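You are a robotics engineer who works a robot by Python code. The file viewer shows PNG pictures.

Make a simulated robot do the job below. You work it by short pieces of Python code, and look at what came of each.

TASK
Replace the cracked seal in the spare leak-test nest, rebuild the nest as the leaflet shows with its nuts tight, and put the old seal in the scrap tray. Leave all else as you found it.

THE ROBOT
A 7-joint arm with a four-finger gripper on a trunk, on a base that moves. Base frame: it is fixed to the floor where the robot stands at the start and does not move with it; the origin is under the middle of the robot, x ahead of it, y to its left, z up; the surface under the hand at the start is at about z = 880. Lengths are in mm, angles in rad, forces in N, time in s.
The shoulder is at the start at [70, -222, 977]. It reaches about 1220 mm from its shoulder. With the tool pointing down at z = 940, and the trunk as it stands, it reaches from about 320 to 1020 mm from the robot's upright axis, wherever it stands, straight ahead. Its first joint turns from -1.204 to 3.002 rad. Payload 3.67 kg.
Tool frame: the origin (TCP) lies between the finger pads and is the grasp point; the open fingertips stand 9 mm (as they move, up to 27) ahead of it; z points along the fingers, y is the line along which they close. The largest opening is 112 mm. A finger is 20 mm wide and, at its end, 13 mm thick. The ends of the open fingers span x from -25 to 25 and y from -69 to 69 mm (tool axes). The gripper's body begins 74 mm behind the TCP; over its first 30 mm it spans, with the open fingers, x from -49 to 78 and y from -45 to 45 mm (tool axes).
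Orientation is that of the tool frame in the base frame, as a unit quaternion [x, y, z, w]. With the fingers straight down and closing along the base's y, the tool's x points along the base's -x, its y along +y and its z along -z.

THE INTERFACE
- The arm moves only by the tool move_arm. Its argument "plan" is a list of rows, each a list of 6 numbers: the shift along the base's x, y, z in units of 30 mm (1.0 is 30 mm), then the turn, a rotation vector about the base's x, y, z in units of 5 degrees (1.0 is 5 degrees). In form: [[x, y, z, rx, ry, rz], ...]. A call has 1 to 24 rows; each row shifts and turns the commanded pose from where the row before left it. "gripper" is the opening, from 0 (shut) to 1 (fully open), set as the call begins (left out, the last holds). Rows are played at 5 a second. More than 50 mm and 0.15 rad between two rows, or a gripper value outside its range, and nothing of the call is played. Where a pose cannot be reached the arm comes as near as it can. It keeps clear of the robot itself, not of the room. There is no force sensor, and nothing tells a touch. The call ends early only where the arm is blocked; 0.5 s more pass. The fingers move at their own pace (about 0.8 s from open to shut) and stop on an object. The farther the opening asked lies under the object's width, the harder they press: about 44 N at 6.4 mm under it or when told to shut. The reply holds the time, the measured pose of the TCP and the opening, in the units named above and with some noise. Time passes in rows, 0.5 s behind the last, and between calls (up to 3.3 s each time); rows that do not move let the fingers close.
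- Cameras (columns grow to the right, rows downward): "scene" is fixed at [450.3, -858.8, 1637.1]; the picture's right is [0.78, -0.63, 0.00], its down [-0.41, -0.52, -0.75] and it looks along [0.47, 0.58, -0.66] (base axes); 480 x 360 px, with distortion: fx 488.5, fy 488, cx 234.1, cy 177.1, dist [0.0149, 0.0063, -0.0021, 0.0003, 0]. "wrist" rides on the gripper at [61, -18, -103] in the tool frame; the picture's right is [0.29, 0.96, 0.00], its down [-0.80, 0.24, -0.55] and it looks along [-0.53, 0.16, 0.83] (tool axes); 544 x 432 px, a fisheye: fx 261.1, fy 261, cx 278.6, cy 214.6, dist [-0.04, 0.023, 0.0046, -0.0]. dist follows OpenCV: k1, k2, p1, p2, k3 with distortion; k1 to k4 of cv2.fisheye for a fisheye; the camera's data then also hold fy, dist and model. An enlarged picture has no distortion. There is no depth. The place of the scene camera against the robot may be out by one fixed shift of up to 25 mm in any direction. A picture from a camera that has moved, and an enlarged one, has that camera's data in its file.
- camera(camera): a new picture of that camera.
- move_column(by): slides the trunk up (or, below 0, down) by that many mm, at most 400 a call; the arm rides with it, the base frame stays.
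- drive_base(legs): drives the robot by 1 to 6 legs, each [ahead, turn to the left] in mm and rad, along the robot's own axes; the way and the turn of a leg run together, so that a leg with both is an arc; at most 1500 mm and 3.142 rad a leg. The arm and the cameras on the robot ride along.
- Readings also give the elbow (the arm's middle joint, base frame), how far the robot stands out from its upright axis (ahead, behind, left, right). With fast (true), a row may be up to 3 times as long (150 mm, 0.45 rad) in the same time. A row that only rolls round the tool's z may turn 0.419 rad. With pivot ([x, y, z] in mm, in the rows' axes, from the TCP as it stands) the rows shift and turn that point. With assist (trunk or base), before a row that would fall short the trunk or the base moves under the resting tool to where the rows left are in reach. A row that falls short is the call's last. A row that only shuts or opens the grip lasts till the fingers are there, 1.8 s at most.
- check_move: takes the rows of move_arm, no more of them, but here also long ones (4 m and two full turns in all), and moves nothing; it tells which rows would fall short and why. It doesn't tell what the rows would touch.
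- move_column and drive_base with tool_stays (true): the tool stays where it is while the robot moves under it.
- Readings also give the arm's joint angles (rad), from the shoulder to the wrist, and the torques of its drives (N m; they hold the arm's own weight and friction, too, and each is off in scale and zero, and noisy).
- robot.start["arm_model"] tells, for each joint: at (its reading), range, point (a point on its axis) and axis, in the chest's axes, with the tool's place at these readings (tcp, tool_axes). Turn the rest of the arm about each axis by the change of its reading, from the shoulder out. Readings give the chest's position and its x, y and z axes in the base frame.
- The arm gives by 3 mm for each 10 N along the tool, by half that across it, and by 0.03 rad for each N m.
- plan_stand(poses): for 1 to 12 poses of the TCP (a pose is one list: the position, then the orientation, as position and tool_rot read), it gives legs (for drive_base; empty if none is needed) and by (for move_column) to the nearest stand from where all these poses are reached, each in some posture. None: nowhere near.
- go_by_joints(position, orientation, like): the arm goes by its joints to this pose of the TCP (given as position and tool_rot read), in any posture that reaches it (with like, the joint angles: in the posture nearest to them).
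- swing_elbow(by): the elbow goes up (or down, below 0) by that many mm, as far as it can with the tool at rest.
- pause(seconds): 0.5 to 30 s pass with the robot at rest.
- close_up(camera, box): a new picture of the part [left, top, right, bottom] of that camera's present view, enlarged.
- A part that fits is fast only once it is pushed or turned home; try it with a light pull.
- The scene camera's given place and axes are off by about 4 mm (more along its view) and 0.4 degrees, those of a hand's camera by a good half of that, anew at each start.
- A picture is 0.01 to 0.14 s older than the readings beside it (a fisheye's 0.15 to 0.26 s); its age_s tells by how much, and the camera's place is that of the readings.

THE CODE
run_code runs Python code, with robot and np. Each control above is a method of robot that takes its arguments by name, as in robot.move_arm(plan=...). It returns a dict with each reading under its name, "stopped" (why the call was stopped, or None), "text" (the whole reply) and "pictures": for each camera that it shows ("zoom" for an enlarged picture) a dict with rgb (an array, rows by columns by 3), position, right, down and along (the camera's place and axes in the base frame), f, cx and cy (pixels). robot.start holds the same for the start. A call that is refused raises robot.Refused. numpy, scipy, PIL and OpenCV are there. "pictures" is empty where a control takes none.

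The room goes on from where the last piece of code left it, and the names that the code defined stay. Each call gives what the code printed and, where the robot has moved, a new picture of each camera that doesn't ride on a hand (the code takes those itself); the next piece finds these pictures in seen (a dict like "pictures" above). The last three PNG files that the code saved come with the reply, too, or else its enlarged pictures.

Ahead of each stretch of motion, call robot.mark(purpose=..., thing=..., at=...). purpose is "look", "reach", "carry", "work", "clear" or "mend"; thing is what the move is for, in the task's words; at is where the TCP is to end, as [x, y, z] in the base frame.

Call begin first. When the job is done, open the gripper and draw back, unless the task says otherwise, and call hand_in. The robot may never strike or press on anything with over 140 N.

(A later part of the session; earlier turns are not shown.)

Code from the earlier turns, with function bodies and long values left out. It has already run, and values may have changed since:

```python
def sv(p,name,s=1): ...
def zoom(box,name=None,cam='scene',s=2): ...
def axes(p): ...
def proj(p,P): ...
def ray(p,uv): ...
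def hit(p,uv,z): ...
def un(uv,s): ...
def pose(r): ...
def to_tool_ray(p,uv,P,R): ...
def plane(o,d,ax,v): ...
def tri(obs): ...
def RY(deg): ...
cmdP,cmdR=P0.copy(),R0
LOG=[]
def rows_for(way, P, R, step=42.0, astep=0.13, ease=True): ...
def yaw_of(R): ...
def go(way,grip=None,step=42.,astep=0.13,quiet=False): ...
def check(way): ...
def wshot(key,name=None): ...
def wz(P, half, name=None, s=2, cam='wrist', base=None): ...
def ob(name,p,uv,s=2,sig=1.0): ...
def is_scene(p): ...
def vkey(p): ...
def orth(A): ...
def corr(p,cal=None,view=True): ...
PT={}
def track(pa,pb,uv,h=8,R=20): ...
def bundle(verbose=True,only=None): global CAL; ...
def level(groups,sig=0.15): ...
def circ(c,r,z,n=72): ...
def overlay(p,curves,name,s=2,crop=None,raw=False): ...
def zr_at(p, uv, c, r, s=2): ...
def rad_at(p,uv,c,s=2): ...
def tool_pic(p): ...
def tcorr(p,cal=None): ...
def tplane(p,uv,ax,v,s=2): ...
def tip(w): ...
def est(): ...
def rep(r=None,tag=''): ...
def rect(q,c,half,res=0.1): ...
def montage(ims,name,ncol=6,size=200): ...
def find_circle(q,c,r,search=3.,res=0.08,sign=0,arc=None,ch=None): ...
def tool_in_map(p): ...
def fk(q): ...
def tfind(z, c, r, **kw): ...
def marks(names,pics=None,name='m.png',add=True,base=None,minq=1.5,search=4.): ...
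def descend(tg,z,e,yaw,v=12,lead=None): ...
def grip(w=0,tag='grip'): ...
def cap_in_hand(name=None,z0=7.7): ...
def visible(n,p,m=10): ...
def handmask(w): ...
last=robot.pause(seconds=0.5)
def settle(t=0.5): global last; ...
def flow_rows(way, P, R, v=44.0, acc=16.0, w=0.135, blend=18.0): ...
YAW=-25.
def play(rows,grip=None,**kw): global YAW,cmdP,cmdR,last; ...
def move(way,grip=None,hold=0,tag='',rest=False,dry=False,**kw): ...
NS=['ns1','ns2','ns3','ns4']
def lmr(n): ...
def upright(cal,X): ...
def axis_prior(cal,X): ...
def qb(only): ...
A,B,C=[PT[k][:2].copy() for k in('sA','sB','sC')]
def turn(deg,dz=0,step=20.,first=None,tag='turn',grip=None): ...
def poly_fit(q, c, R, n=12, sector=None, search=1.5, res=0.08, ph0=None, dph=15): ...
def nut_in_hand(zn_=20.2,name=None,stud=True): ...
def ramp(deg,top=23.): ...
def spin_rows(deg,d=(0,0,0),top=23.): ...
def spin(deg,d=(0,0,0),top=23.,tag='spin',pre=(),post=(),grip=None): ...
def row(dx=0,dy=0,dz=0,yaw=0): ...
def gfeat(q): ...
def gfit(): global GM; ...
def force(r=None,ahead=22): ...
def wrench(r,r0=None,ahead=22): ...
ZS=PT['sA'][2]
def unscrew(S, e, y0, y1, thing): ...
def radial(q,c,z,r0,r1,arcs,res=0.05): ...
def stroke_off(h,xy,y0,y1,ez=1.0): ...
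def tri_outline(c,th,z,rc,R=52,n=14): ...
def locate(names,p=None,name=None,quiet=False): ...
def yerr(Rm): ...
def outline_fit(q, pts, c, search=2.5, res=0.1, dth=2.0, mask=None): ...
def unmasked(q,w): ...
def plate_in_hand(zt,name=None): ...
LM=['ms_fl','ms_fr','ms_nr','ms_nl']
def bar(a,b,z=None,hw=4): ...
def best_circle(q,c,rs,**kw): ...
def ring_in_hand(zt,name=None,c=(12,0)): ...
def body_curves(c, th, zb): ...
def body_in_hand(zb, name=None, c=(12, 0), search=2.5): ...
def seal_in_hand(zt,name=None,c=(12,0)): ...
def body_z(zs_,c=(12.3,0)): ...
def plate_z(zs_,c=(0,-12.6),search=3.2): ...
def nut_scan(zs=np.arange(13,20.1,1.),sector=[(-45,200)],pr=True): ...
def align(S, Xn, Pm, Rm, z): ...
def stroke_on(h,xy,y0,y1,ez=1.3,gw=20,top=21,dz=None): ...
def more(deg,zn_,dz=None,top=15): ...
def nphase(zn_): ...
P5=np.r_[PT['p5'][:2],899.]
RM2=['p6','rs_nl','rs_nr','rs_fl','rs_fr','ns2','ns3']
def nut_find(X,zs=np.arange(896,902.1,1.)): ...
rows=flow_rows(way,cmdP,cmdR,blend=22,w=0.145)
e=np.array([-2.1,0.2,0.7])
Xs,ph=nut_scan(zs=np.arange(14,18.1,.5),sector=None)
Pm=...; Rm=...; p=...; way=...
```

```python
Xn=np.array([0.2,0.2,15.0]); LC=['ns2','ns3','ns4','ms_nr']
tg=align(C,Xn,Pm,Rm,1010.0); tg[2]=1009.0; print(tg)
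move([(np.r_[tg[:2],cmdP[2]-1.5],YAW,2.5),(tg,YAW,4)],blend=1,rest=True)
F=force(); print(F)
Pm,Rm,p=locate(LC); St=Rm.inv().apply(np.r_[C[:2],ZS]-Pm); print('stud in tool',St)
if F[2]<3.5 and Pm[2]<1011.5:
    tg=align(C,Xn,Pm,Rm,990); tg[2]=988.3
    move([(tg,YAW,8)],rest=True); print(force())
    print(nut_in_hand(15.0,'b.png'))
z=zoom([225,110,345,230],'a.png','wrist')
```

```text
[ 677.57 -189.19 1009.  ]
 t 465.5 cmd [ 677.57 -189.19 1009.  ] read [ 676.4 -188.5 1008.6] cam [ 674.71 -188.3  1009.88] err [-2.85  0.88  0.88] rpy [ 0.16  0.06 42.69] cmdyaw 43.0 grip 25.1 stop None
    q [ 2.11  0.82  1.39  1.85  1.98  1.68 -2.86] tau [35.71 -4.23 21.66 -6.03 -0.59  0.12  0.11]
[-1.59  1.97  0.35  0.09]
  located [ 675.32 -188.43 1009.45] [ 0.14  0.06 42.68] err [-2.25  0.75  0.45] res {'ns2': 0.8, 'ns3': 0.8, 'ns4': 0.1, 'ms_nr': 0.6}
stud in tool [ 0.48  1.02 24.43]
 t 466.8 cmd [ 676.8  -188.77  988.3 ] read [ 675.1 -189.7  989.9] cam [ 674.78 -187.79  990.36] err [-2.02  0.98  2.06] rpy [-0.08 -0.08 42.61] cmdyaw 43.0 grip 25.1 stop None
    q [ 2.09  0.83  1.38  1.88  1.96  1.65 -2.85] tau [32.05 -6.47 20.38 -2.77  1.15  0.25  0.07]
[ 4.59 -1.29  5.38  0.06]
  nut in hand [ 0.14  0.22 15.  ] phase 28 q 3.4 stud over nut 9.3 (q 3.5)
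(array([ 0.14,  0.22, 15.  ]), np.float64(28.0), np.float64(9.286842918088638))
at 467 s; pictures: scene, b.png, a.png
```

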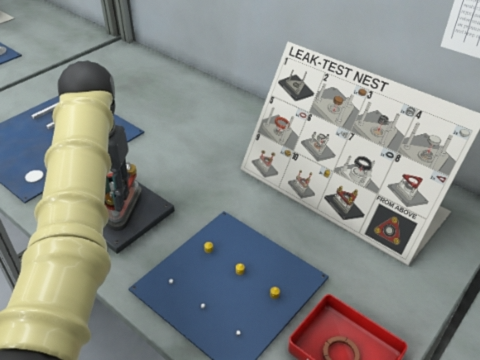

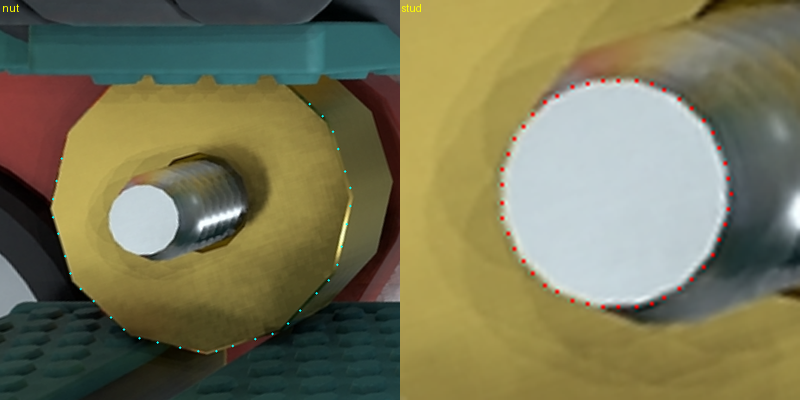

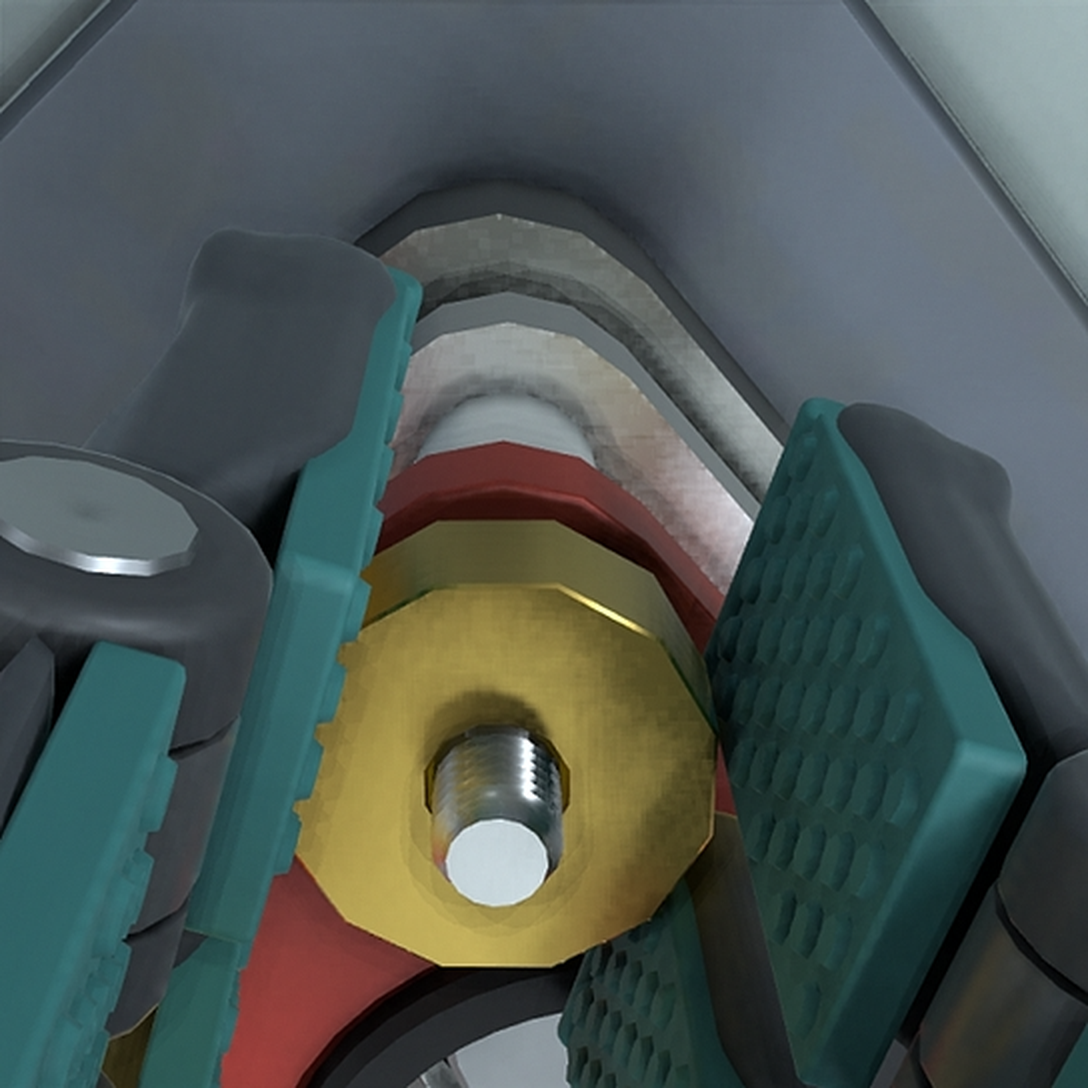

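```python
robot.mark(purpose='work',thing='nut',at=[C[0],C[1],988.5])
xyC=np.array([676.9,-188.9])
F=spin(-272-YAW,d=np.r_[xyC-cmdP[:2],-1.0],top=21); print(force())
X,ph,h=nut_in_hand(15.0,'b.png')
for hh in (10.6,11.7,12.8):
    if abs(h-hh)>0.9 or abs(F[3])>0.3: print('check'); break
    h,F,zn_,X=stroke_on(hh,xyC,43,-272,ez=0.6,gw=0,dz=-1.1)
z=zoom([225,110,345,230],'a.png','wrist')
```

```text
spin t 470.4 cmd [ 676.9 -188.9  987.3] read [ 675.  -188.1  988.8] cam [ 675.51 -187.38  989.27] err [-1.39  1.52  1.97] rpy [-0.45 -0.1  88.01] cmdyaw 88.0 grip 25.1 stop None
    q [2.66 0.52 0.56 1.88 2.4  1.17 2.31] tau [27.52 -7.09 14.46 -7.74  0.39  1.12  0.04]
    wrench [ 4.85  1.43  5.12 -0.  ] yaw lag 0.01 YAW -272.0
[ 4.85  1.43  5.12 -0.  ]
  nut in hand [ 0.14  0.3  15.  ] phase 29 q 3.4 stud over nut 10.8 (q 3.1)
t 478.2 at grip [ 674.5 -188.8  989.1] end [676.0, -187.3, 987.2] cmd [ 676.9  -188.9   988.72] F [ 0.41 -0.41  0.95  0.01] w 25.4 zn 16.0 tau7 0.03 lag -0.4
  nut in hand [-0.5   0.46 16.  ] phase 14 q 3.4 stud over nut 11.8 (q 3.1)
t 486.2 at grip [ 675.7 -188.1  987.1] end [675.6, -189.9, 987.3] cmd [ 676.9  -188.9   987.79] F [3.94 4.51 3.41 0.29] w 25.2 zn 16.2 tau7 0.36 lag 0.5
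  nut in hand [ 0.22  0.22 16.17] phase 29 q 3.2 stud over nut 13.1 (q 2.7)
t 493.9 at grip [ 674.  -189.4  988.4] end [675.8, -187.2, 987.8] cmd [ 676.9  -188.9   987.79] F [4.25 5.9  2.72 0.37] w 26.3 zn 17.3 tau7 0.41 lag 0.4
  nut in hand [ 1.5   0.3  17.27] phase 13 q 3.4 stud over nut 14.3 (q 2.7)
at 494 s; pictures: scene, b.png, a.png
```

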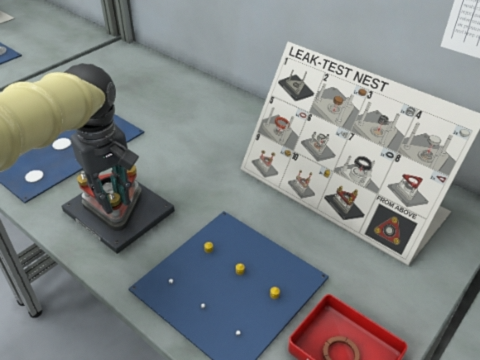

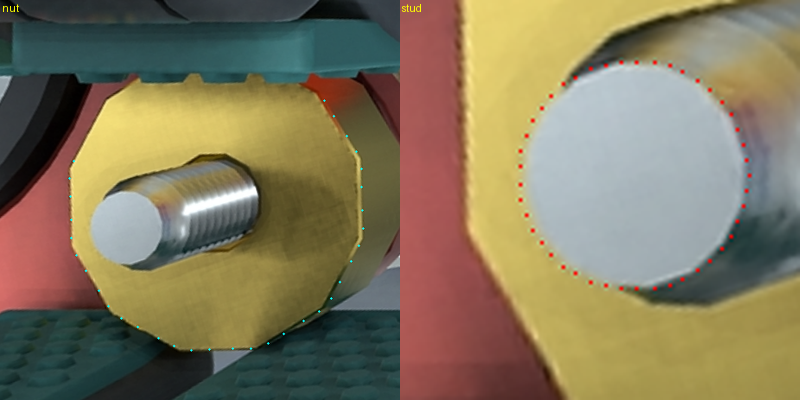

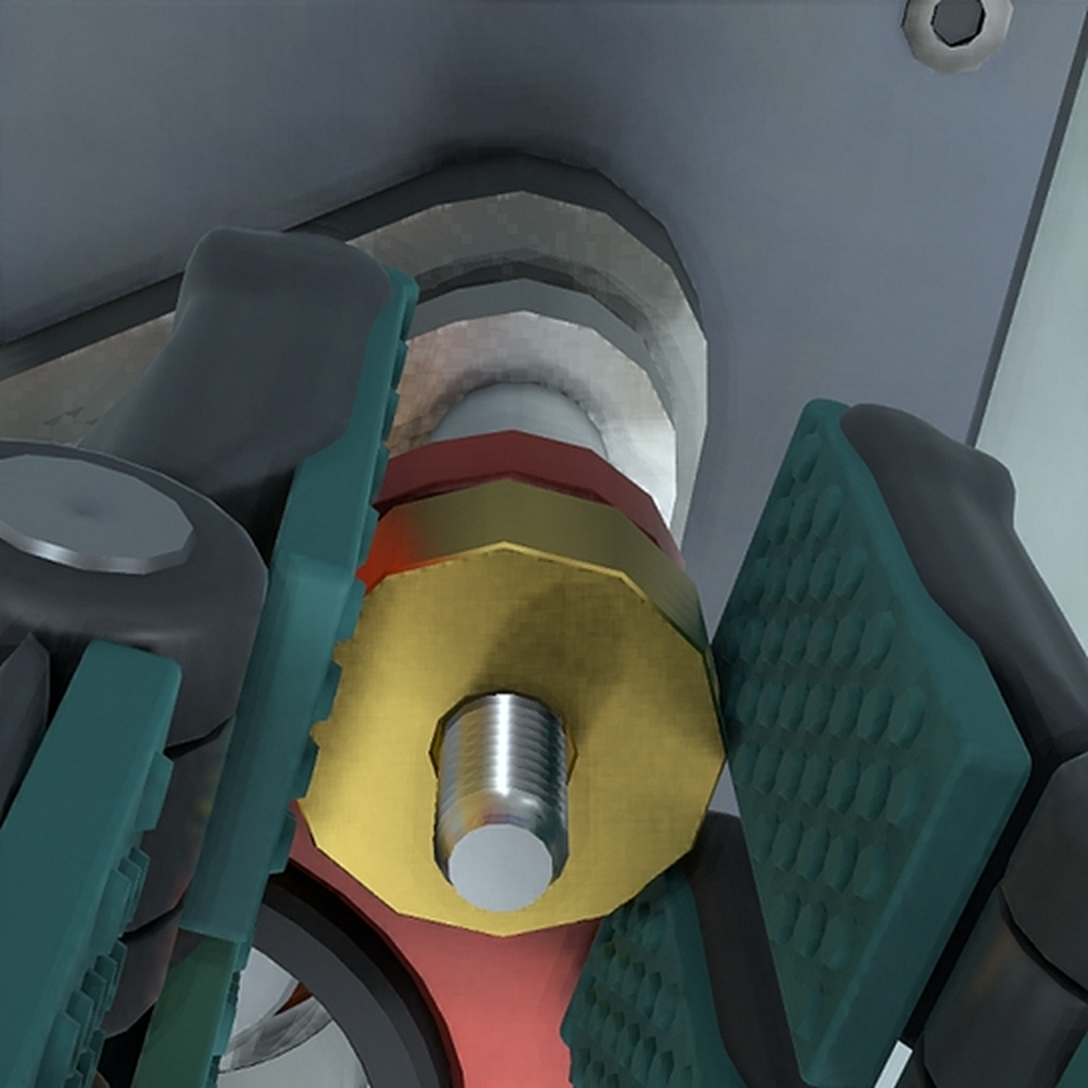

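```python
xyC=np.array([677.3,-188.7])
h,F,zn_,X=stroke_on(13.9,xyC,43,-130,ez=-0.6,gw=0,dz=-0.5); zn_=18.2; ph0=None
while abs(F[3])<0.3 and YAW>-230:
    h,F,ph=more(-37,zn_,top=20)
    if ph0 is None: ph0=ph
    if abs((ph-ph0+15)%30-15)>4: break
nphase(zn_)
z=zoom([225,110,345,230],'a.png','wrist')
```

```text
t 500.6 at grip [ 675.6 -187.2  986.9] end [675.7, -187.6, 987.0] cmd [ 677.3 -188.7  989.1] F [ 0.21  0.6   1.76 -0.03] w 25.0 zn 17.9 tau7 -0.01 lag -0.5
  nut in hand [ 0.14  0.38 17.88] phase 28 q 3.4 stud over nut 14.2 (q 2.3)
t 501.4 YAW -167.0 pos [675.8, -187.6, 987.1] F [1.08 2.28 3.71 0.45] w 25.0 tau7 0.48 lag 0.3
  nut in hand [-0.1   0.22 18.2 ] phase 28 q 3.5 stud over nut 13.9 (q 2.4)
   nut phase in hand 28.0 in room 15.3 / 15.1 F [0.37 2.76 5.08 0.56] w 25.0
at 502 s; pictures: scene, b.png, a.png
```

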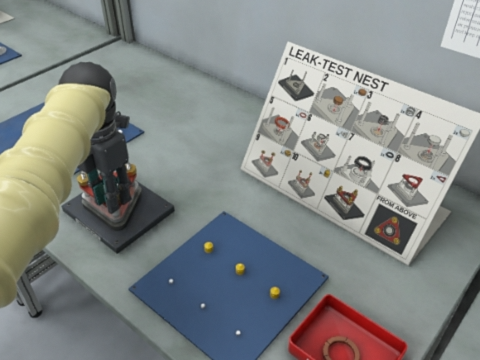

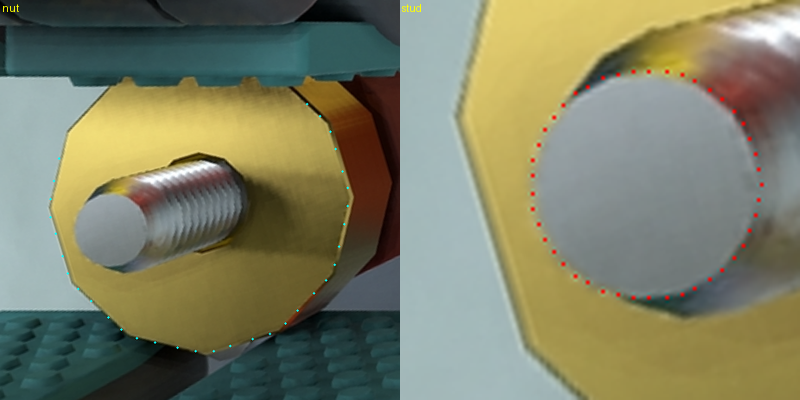

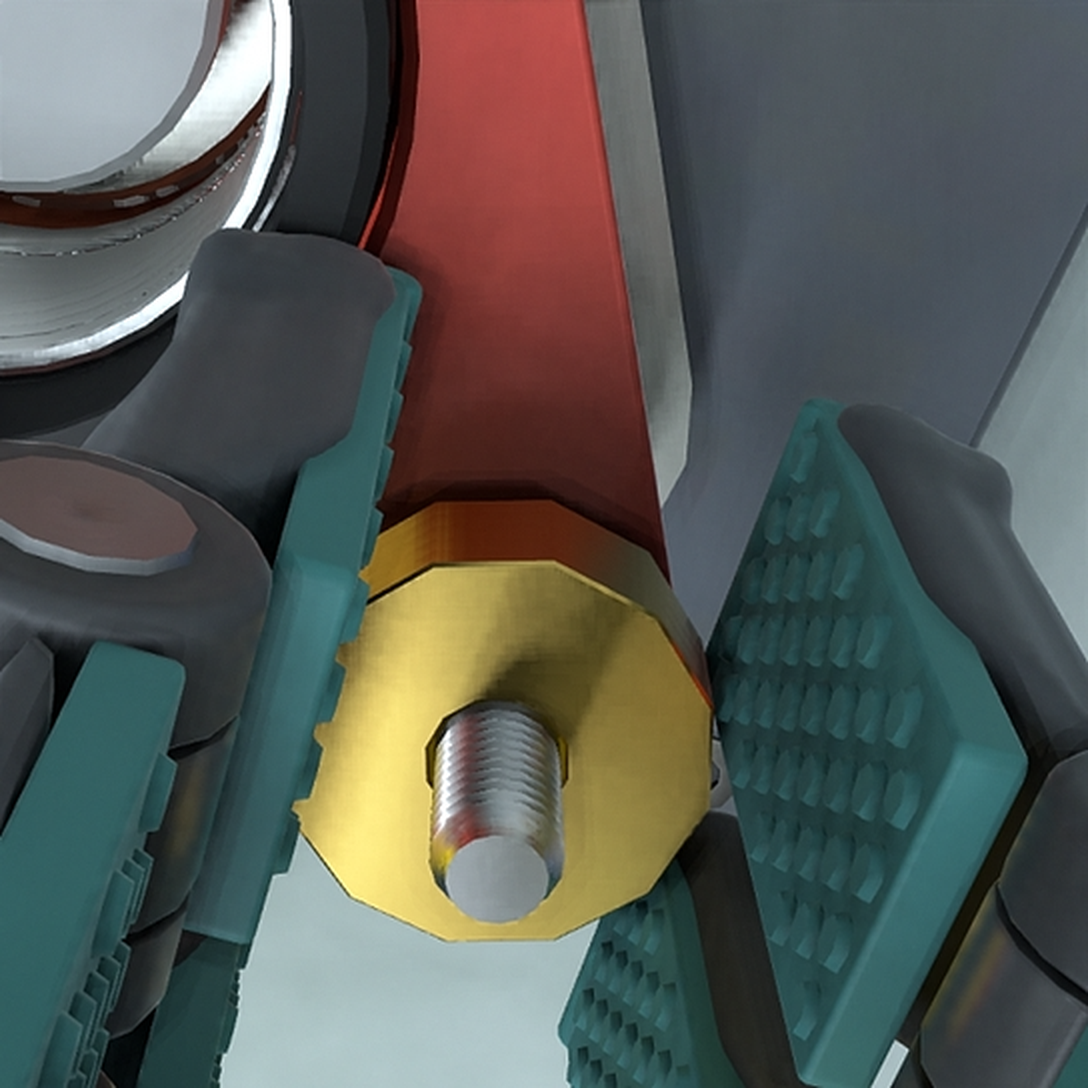

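```python
h,F,ph=more(-30,17.6,dz=0,top=10); a1=nphase(17.6)
```

```text
t 503.0 YAW -197.0 pos [675.8, -187.6, 986.9] F [-0.34  0.96  4.32  1.06] w 25.5 tau7 1.1 lag 1.7
  nut in hand [ 0.46  0.14 17.6 ] phase 22 q 3.3 stud over nut 14.3 (q 2.6)
   nut phase in hand 19.0 in room 23.6 / 23.5 F [1.24 1.87 4.19 0.08] w 25.5
at 503 s; pictures: scene, b.png
```

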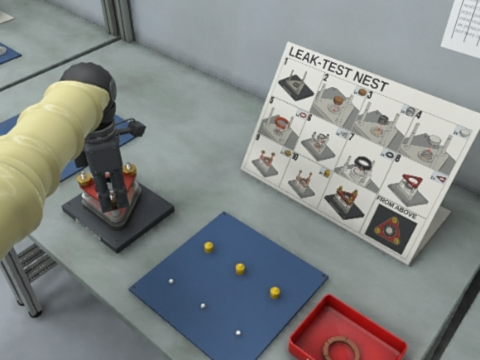

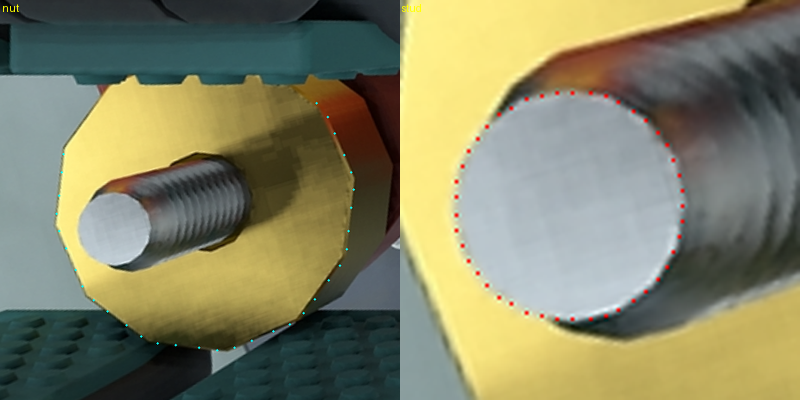

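```python
for c,R_,r_ in LOG:
    if r_['time_s']<41: print(r_['time_s'],c,'%.0f'%yaw_of(R_)[2],r_['position'],r_['grip_width'],force(r_))
print([ (k,PT[k]) for k in ('p1','p2','p3','capA','capB','capC','sA','sB','sC')])
```

```text
1.5 [ 620.  140. 1060.] 0 [621.6, 140.3, 1060.4] 112.1 [ 0.07  0.26 -1.27  0.1 ]
3.2 [ 650.  -80. 1062.] -25 [652.4, -80.4, 1060.6] 69.5 [-0.25  0.33 -0.85 -0.09]
4.9 [ 660.38 -100.24 1030.  ] -25 [661.2, -101.5, 1030.7] 35.8 [0.4  0.09 0.05 0.02]
5.8 [661.15 -98.69 999.54] -25 [661.5, -98.3, 999.2] 35.8 [ 0.36  0.11 -0.32  0.05]
6.7 [661.15 -98.69 999.54] -25 [659.0, -98.9, 998.8] 12.2 [-5.34 -4.7  -1.56  0.14]
7.6 [ 660.65  -98.99 1007.54] -25 [660.8, -99.3, 1007.5] 12.2 [-1.17 -0.13 -0.96  0.02]
11.0 [ 783.08 -346.31  926.  ] -25 [782.6, -346.0, 926.9] 11.5 [ 0.34  0.24 -0.59 -0.01]
12.2 [ 783.55 -347.2   911.71] -25 [784.0, -346.3, 912.4] 11.5 [-0.29 -0.34  2.21  0.03]
13.4 [ 783.55 -347.2   911.71] -25 [782.4, -345.6, 913.0] 33.4 [-0.4   1.67  3.84  0.04]
16.2 [ 743.17 -129.72 1028.  ] -25 [743.6, -129.3, 1027.5] 33.4 [-0.02 -0.11  0.64 -0.01]
17.2 [ 744.16 -130.01 1001.32] -25 [744.7, -129.9, 1001.4] 33.4 [ 0.41 -0.   -0.01  0.03]
17.7 [ 744.16 -130.01 1001.32] -25 [744.4, -130.4, 1001.1] 10.8 [-1.74 -0.76 -0.16  0.06]
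21.0 [ 797.59 -425.42  927.  ] -25 [798.2, -423.9, 928.3] 10.8 [-0.47 -0.3   1.09 -0.03]
22.4 [ 797.21 -426.21  910.69] -25 [797.8, -425.6, 911.9] 10.6 [-1.57  0.76  3.77  0.01]
23.2 [ 797.21 -426.21  910.69] -25 [797.3, -425.5, 913.9] 33.7 [-0.61  1.82  5.22  0.01]
26.2 [ 675.53 -188.83 1028.  ] -25 [675.7, -190.2, 1029.4] 33.7 [-0.23  0.26 -0.82 -0.08]
27.1 [ 675.82 -188.05  998.54] -25 [675.8, -187.0, 1000.8] 33.7 [ 0.43 -0.04 -0.42 -0.  ]
27.9 [ 675.82 -188.05  998.54] -25 [675.3, -188.5, 1000.1] 10.6 [ 1.38 -2.6   0.2   0.08]
31.4 [ 812.07 -504.28  925.  ] -25 [812.8, -502.4, 925.0] 10.6 [-0.17  0.26 -0.01 -0.12]
32.7 [ 811.21 -504.86  910.59] -25 [813.0, -503.5, 911.6] 10.6 [-1.59  1.33  4.09  0.02]
33.8 [ 811.21 -504.86  910.59] -25 [811.2, -502.8, 912.8] 33.9 [0.9  2.29 6.32 0.03]
38.0 [ 659.07 -100.24 1022.  ] 92 [659.3, -98.7, 1024.1] 43.8 [ 0.12 -0.52 -0.36  0.  ]
39.8 [ 660.33 -102.    988.51] 92 [659.9, -100.5, 991.4] 43.8 [-0.66 -0.18  0.19  0.02]
40.3 [ 660.33 -102.    988.51] 92 [659.2, -101.2, 990.4] 25.6 [-1.96  2.03 -1.85  0.11]
[('p1', array([ 781.22, -346.13,  890.68])), ('p2', array([ 796.14, -424.87,  890.67])), ('p3', array([ 810.91, -503.51,  890.69])), ('capA', array([657.96, -99.65, 994.35])), ('capB', array([ 742.79, -129.55,  994.45])), ('capC', array([ 674.41, -188.2 ,  994.39])), ('sA', array([657.68, -99.66, 985.02])), ('sB', array([ 742.55, -129.44,  984.96])), ('sC', array([ 674.21, -187.98,  985.  ]))]
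at 503 s; pictures: none, as the robot has not moved
```

```python
robot.mark(purpose='clear',thing='nut',at=[C[0],C[1],1025])
play([row()],37)
K={n:np.r_[PT[n][:2],904.4] for n in ('p1','p2','p3')}
robot.mark(purpose='reach',thing='yellow cap',at=[K['p1'][0],K['p1'][1],913.5])
way=[(np.r_[cmdP[:2],1028],YAW,30),((K['p1'][0]-20,K['p1'][1]+30,1000),-70),((K['p1'][0]+1.5,K['p1'][1]-0.5,945),-45,25)]
rows=flow_rows(way,cmdP,cmdR,blend=22,w=0.25); print(np.c_[np.cumsum(np.array(rows)[:,:3]*30,0)+cmdP,np.cumsum(np.array(rows)[:,5]*5)+YAW])
move(way,w=0.25,blend=22,rest=True)
RM3=RM2+['p4','p5']
Pm,Rm,p=locate(RM3,name='m.png')
def cap_find(X):
    z=wz(X,30); q=corr(z); X1,s1,v1=find_circle(q,X,2.5,search=2.5); X2,s2,v2=find_circle(q,X-[0,0,6.1],8,search=2.5)
    print('  cap top',X1,round(s1,1),'shoulder',X2,round(s2,1)); montage([('t',v1),('s',v2)],'b.png',2,400); return X1,X2
X1,X2=cap_find(K['p1']); sv(p,'a.png',2); print(K['p1'])
```

```text
[[ 677.3  -188.7  1002.46 -197.  ]
 [ 679.84 -192.56 1025.9  -193.15]
 [ 688.34 -205.46 1024.32 -180.29]
 [ 697.58 -219.5  1021.23 -166.31]
 [ 706.82 -233.53 1018.15 -152.32]
 [ 716.07 -247.57 1015.06 -138.33]
 [ 725.31 -261.6  1011.98 -124.34]
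 [ 734.55 -275.64 1008.9  -110.35]
 [ 743.79 -289.67 1005.81  -96.37]
 [ 753.03 -303.69 1002.73  -82.39]
 [ 760.65 -315.16  997.83  -71.23]
 [ 767.04 -324.39  985.08  -63.22]
 [ 773.88 -334.09  967.61  -55.28]
 [ 780.17 -343.01  951.51  -47.96]
 [ 782.72 -346.63  945.    -45.  ]]
 t 508.0 cmd [ 782.72 -346.63  945.  ] read [ 779.9 -345.8  943.4] cam [ 779.18 -347.34  942.34] err [-3.54 -0.72 -2.66] rpy [  0.04  -0.02 -45.43] cmdyaw -45.0 grip 37.0 stop None
    q [ 2.13  0.9   1.13  1.62  1.91  1.57 -1.7 ] tau [37.42 -9.87 23.23 -4.06 -0.08 -0.04  0.19]
  located [ 778.94 -346.73  941.95] [  0.01  -0.07 -45.42] err [-3.78 -0.11 -3.05] res {'p6': 0.5, 'rs_nr': 0.9, 'rs_fl': 0.6, 'ns3': 1.1, 'p4': 0.3, 'p5': 0.9}
  cap top [ 781.78 -345.73  904.4 ] 2.9 shoulder [ 782.04 -345.79  898.3 ] 4.0
[ 781.22 -346.13  904.4 ]
at 508 s; pictures: scene, m.png, b.png, a.png
```

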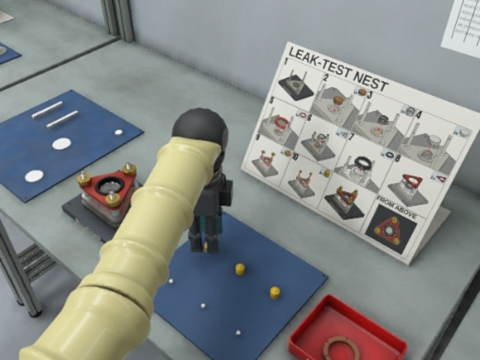

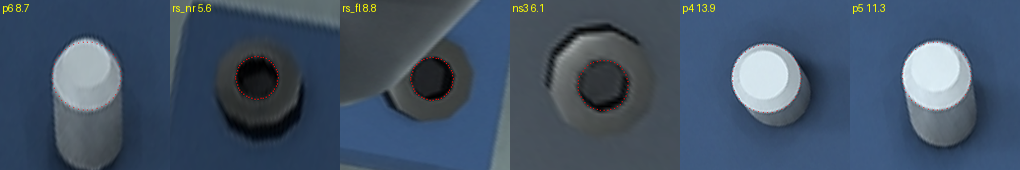

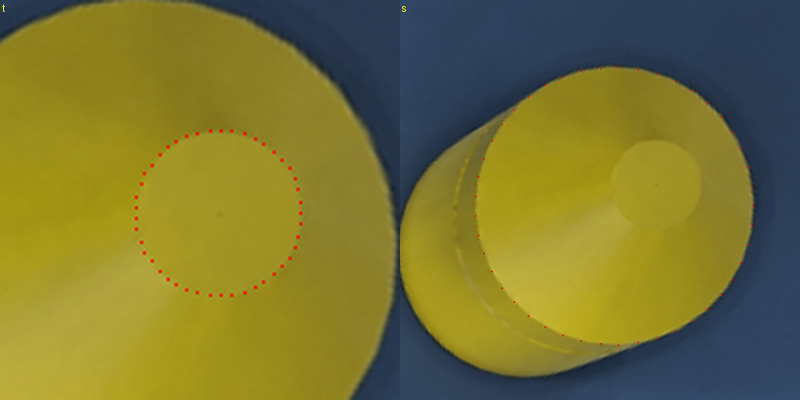

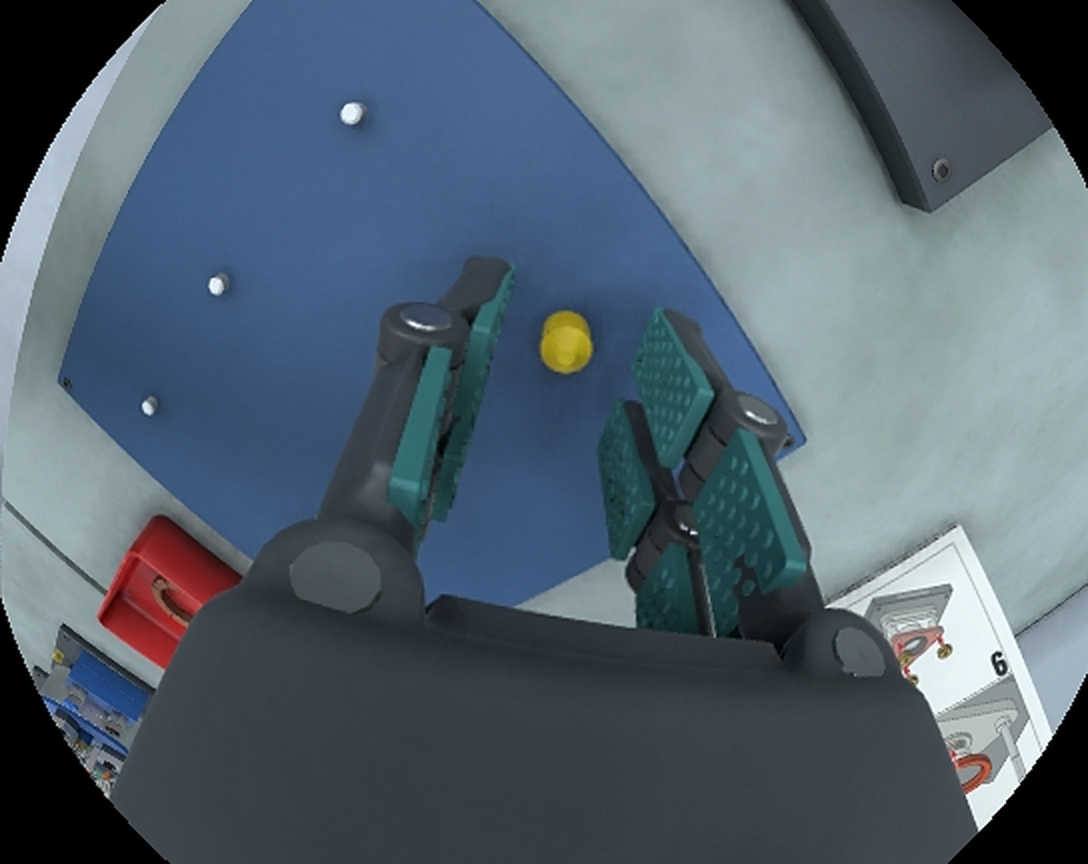

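```python
e=Pm-cmdP
descend(np.array([781.8,-345.75]),914.0,e,-45,v=14); settle(); print(force())
Pm,Rm,p=locate(RM3)
cap_in_hand('b.png',z0=Pm[2]-904.4); sv(p,'a.png',2)
```

```text
t 509.0 cmd [ 785.58 -345.64  917.05] read [ 784.8 -345.4  915.7] cam [ 782.87 -346.96  915.53] err [-2.7  -1.31 -1.52] rpy [  0.04  -0.21 -45.5 ] cmdyaw -45.0 grip 37.0 stop None
    q [ 2.1   0.9   1.12  1.63  1.89  1.53 -1.7 ] tau [37.27 -8.85 22.65 -4.03 -0.13 -0.1   0.11]
[-0.24  0.06  0.75  0.04]
  located [ 783.03 -345.78  914.73] [  0.03  -0.2  -45.46] err [-2.54 -0.13 -2.32] res {'p6': 1.4, 'rs_nr': 1.1, 'rs_fl': 0.5, 'ns3': 1.0, 'p4': 1.0, 'p5': 1.0}
  cap in hand: top [ 1.1  -0.82 10.33] 2.7 shoulder [ 0.72 -0.72 16.43] 4.7 bottom [ 0.96 -0.88 29.43] 3.7
at 509 s; pictures: scene, b.png, a.png
```

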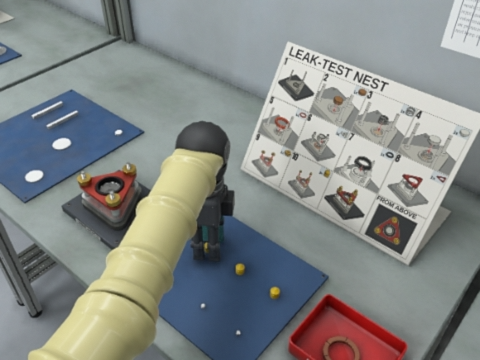

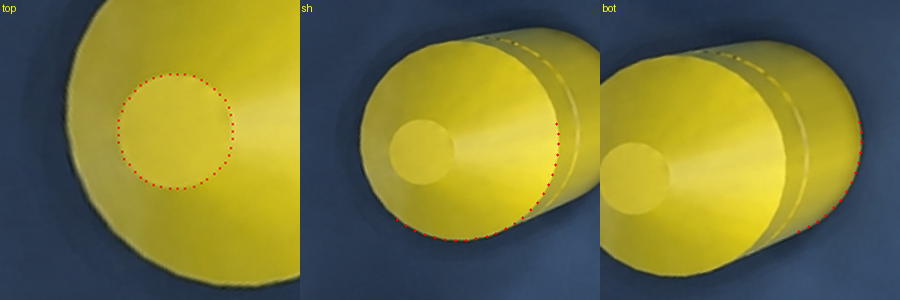

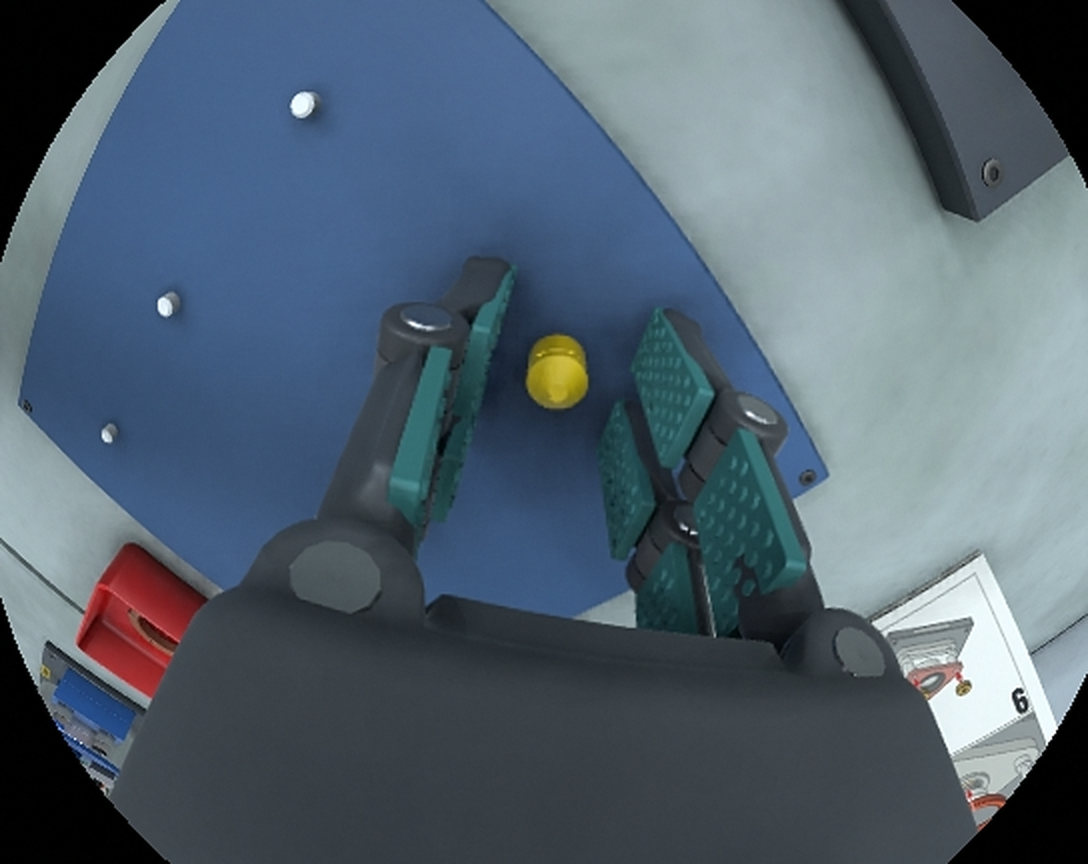

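```python
d=cmdR.apply([0.8,-0.7,0])
play([row(d[0],d[1],-0.9)],24); grip(0); settle(); print(last['grip_width'],force())
Pm,Rm,p=locate(RM3)
zc=Pm[2]-904.4; cap_in_hand('b.png',z0=zc); sv(p,'a.png',2)
```

```text
grip width 11.3 wrench [-0.55 -2.11  0.03  0.03]
11.3 [-0.07 -1.81 -0.61  0.01]
  located [ 781.86 -345.62  913.97] [  0.01  -0.19 -45.48] err [-2.66 -0.05 -2.18] res {'p6': 1.4, 'rs_nr': 0.9, 'rs_fl': 0.8, 'ns3': 0.6, 'p4': 0.7, 'p5': 1.1}
  cap in hand: top [0.22 0.06 9.57] 2.0 shoulder [ 0.    0.24 15.67] 2.9 bottom [ 0.32  0.4  28.67] 2.8
at 511 s; pictures: scene, b.png, a.png
```

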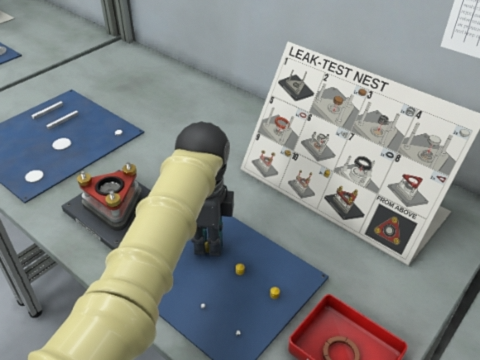

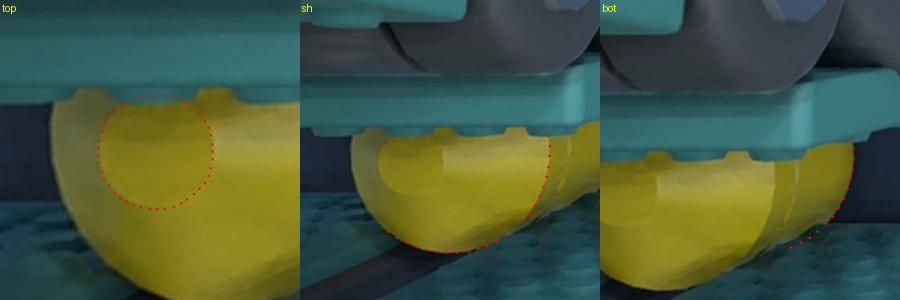

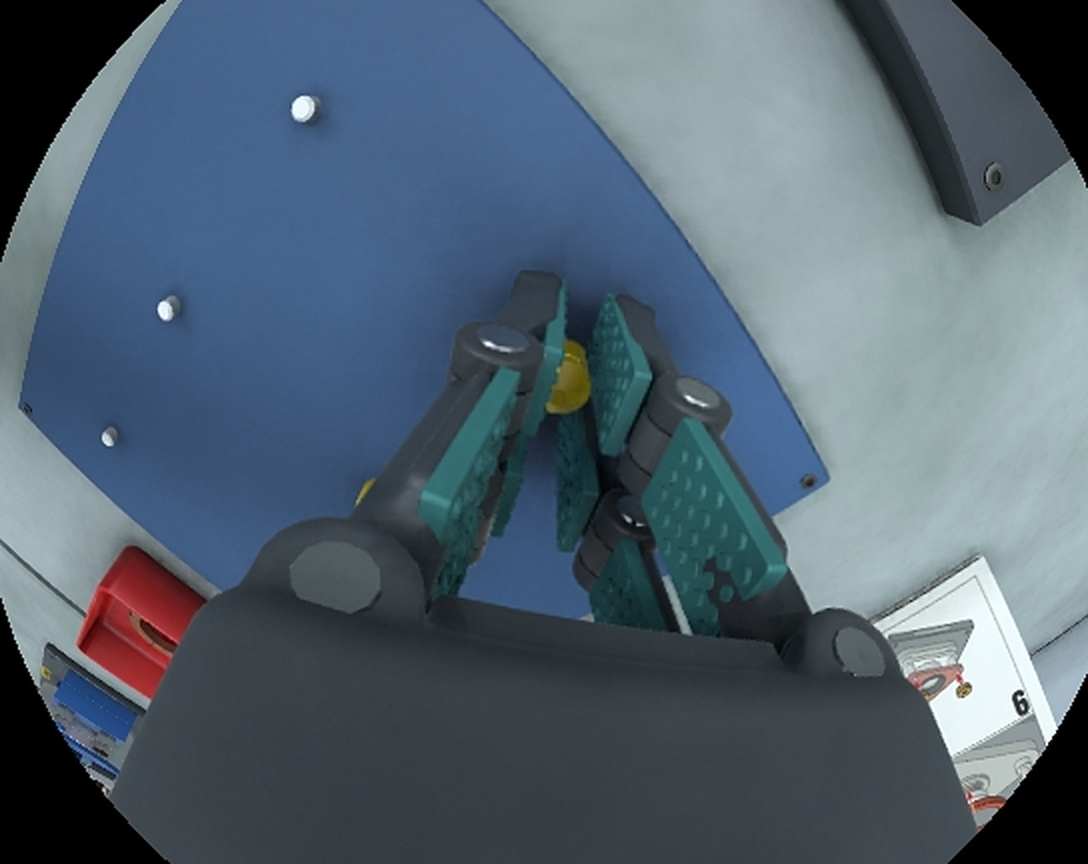

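```python
robot.mark(purpose='carry',thing='yellow cap',at=[A[0],A[1],1004])
way=[(np.r_[cmdP[:2],935],YAW,18),((755,-285,1025),-45),((A[0]+3,A[1]-0.5,1040),-45),((A[0]+3,A[1]-0.5,1020.5),-45,12)]
move(way,blend=25,rest=True)
Pm,Rm,p=locate(NS+['sB','sC']+LM,name='m.png')
X,X2,X3=cap_in_hand('b.png',z0=zc); sv(p,'a.png',2)
print('stud in tool',Rm.inv().apply(np.r_[A[:2],ZS]-Pm))
```

```text
t 514.5 cmd [ 660.68 -100.16 1020.5 ] read [ 658.4  -99.9 1018.8] cam [ 656.53 -100.18 1018.65] err [-4.16 -0.02 -1.85] rpy [  0.16  -0.09 -45.41] cmdyaw -45.0 grip 11.3 stop None
    q [ 2.24  0.67  1.26  1.87  2.09  1.54 -1.24] tau [35.76 -3.83 20.96 -7.5  -0.08 -0.05  0.04]
  located [ 656.81  -99.8  1018.28] [  0.05  -0.11 -45.48] err [-3.87  0.36 -2.22] res {'ns1': 1.2, 'ns2': 0.8, 'ns4': 0.4, 'ms_fr': 1.1}
  cap in hand: top [-1.86 -0.42  9.57] 1.9 shoulder [ 0.    0.24 15.67] 2.6 bottom [ 0.32  0.4  28.67] 2.1
stud in tool [-0.45  0.69 33.26]
at 515 s; pictures: scene, m.png, b.png, a.png
```

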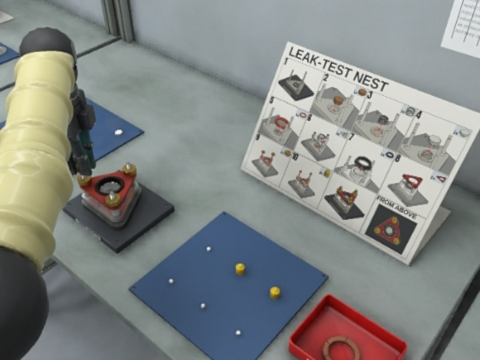

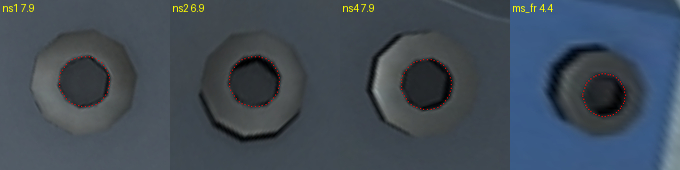

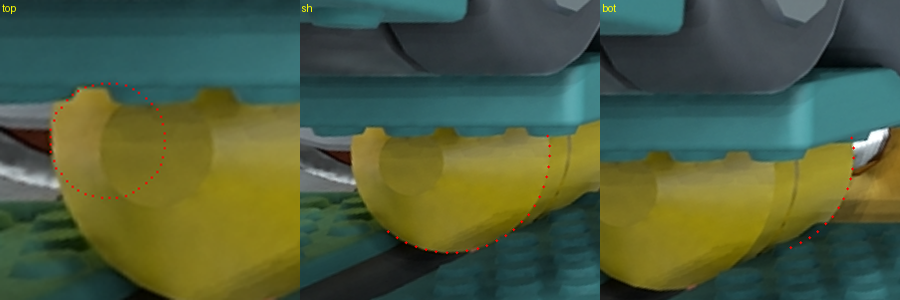

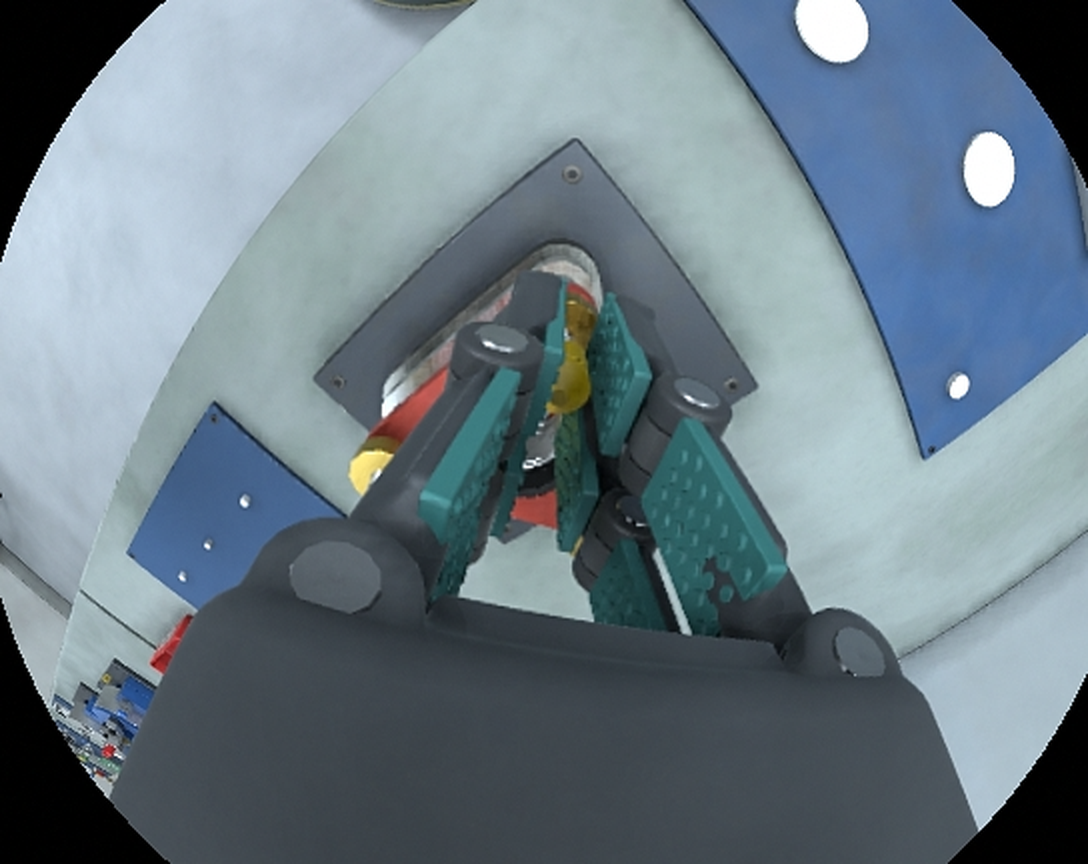

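```python
Xc=np.array([0.2,0.25,15.]); LA=['ns1','ns2','ns4','ms_fr']
tg=align(A,Xc,Pm,Rm,1009.0); print(tg)
move([(np.r_[tg[:2],cmdP[2]-2],YAW,3),(tg,YAW,4)],blend=1,rest=True)
F=force(); print(F)
Pm,Rm,p=locate(LA); St=Rm.inv().apply(np.r_[A[:2],ZS]-Pm); print('stud in tool',St)
if F[2]<4 and Pm[2]<1010.8:
    tg=align(A,Xc,Pm,Rm,1003.0)
    move([(tg,YAW,4)],rest=True); print(force())
    Pm,Rm,p=locate(LA); cap_in_hand('b.png',z0=zc); print('cap top z',Pm[2]-zc)
```

```text
[ 661.47 -100.32 1011.22]
 t 515.9 cmd [ 661.47 -100.32 1011.22] read [ 659.5 -101.  1009.5] cam [ 657.22 -101.24 1009.16] err [-4.25 -0.92 -2.07] rpy [  0.04  -0.04 -45.4 ] cmdyaw -45.0 grip 11.3 stop None
    q [ 2.23  0.67  1.25  1.87  2.08  1.53 -1.23] tau [35.4  -3.67 21.75 -7.58 -0.03 -0.07  0.07]
[-0.15 -0.05  0.03  0.05]
  located [ 657.74  -99.99 1009.32] [  0.04  -0.05 -45.47] err [-3.73  0.33 -1.9 ] res {'ns1': 0.7, 'ns2': 0.5, 'ns4': 0.4, 'ms_fr': 1.0}
stud in tool [ 0.29  0.17 24.3 ]
 t 517.3 cmd [ 661.35 -100.31 1004.9 ] read [ 658.6 -100.9 1003. ] cam [ 658.09 -100.49 1003.  ] err [-3.26 -0.18 -1.9 ] rpy [  0.03  -0.17 -45.56] cmdyaw -45.0 grip 11.3 stop None
    q [ 2.22  0.67  1.25  1.88  2.08  1.52 -1.23] tau [34.57 -5.43 20.74 -5.47  0.67  0.15  0.07]
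[ 2.93 -0.7   2.43  0.04]
  located [ 657.77 -100.17 1003.57] [ -0.01  -0.19 -45.51] err [-3.58  0.14 -1.32] res {'ns1': 0.4, 'ns2': 0.7, 'ns4': 0.5, 'ms_fr': 0.3}
  cap in hand: top [-2.02 -0.26  9.57] 2.3 shoulder [-0.08  0.24 15.67] 2.4 bottom [ 0.24  0.48 28.67] 2.5
cap top z 994.0014703183866
at 517 s; pictures: scene, b.png
```

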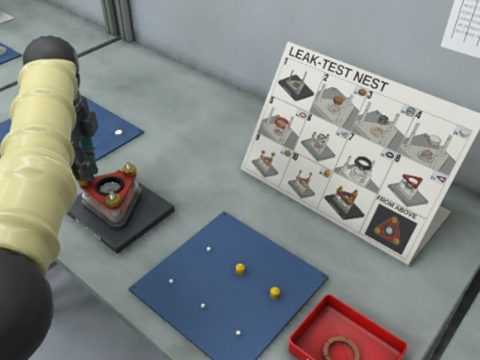

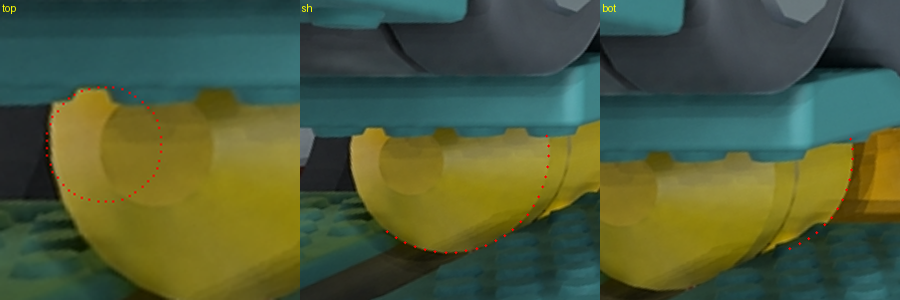

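```python
robot.mark(purpose='work',thing='yellow cap',at=[A[0],A[1],1003])
play([row(0.4,0,-2.2),row(0,0,-2.2)]); settle(); print(last['position'],force())
Pm,Rm,p=locate(LA); cap_in_hand('b.png',z0=zc); print('cap top z',Pm[2]-zc)
```

```text
[658.6, -100.9, 1002.9] [ 0.43  0.12 12.12  0.07]
  located [ 657.75 -100.22 1003.49] [  0.02  -0.21 -45.53] err [-4.    0.09  2.99] res {'ns1': 0.5, 'ns2': 0.7, 'ns4': 0.5, 'ms_fr': 0.6}
  cap in hand: top [-1.94 -0.26  9.57] 2.2 shoulder [-0.08  0.24 15.67] 2.4 bottom [ 0.24  0.48 28.67] 2.5
cap top z 993.919521382922
at 518 s; pictures: scene, b.png
```

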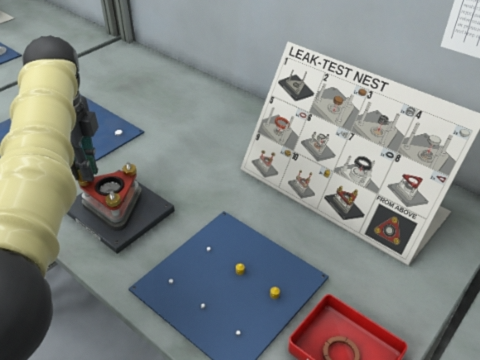

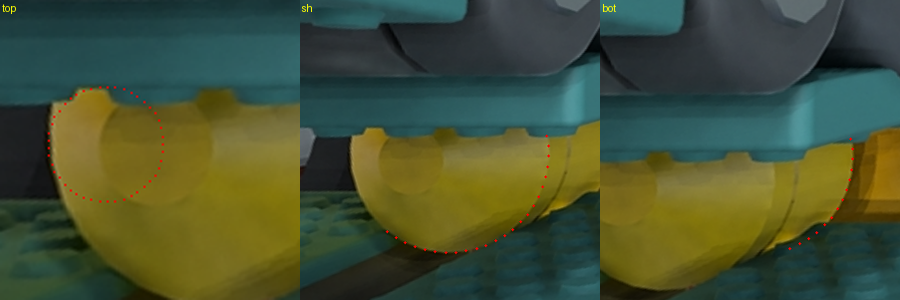

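```python
play([row(0,0,3.5),row(0,0,1007.3-cmdP[2]-3.5)]); settle(); print(last['position'],force())
Pm,Rm,p=locate(LA); cap_in_hand('b.png',z0=zc); print('cap top z',Pm[2]-zc)
```

```text
[658.7, -100.9, 1002.9] [-2.4   1.34 -3.95  0.01]
  located [ 658.1  -100.45 1003.53] [ -0.21   0.12 -45.49] err [-3.65 -0.14 -3.77] res {'ns1': 1.0, 'ns2': 1.0, 'ns4': 0.6, 'ms_fr': 1.0}
  cap in hand: top [-2.02 -0.18  9.57] 2.3 shoulder [-0.08  0.32 15.67] 2.3 bottom [ 0.24  0.56 28.67] 2.5
cap top z 993.9599908728759
at 520 s; pictures: scene, b.png
```

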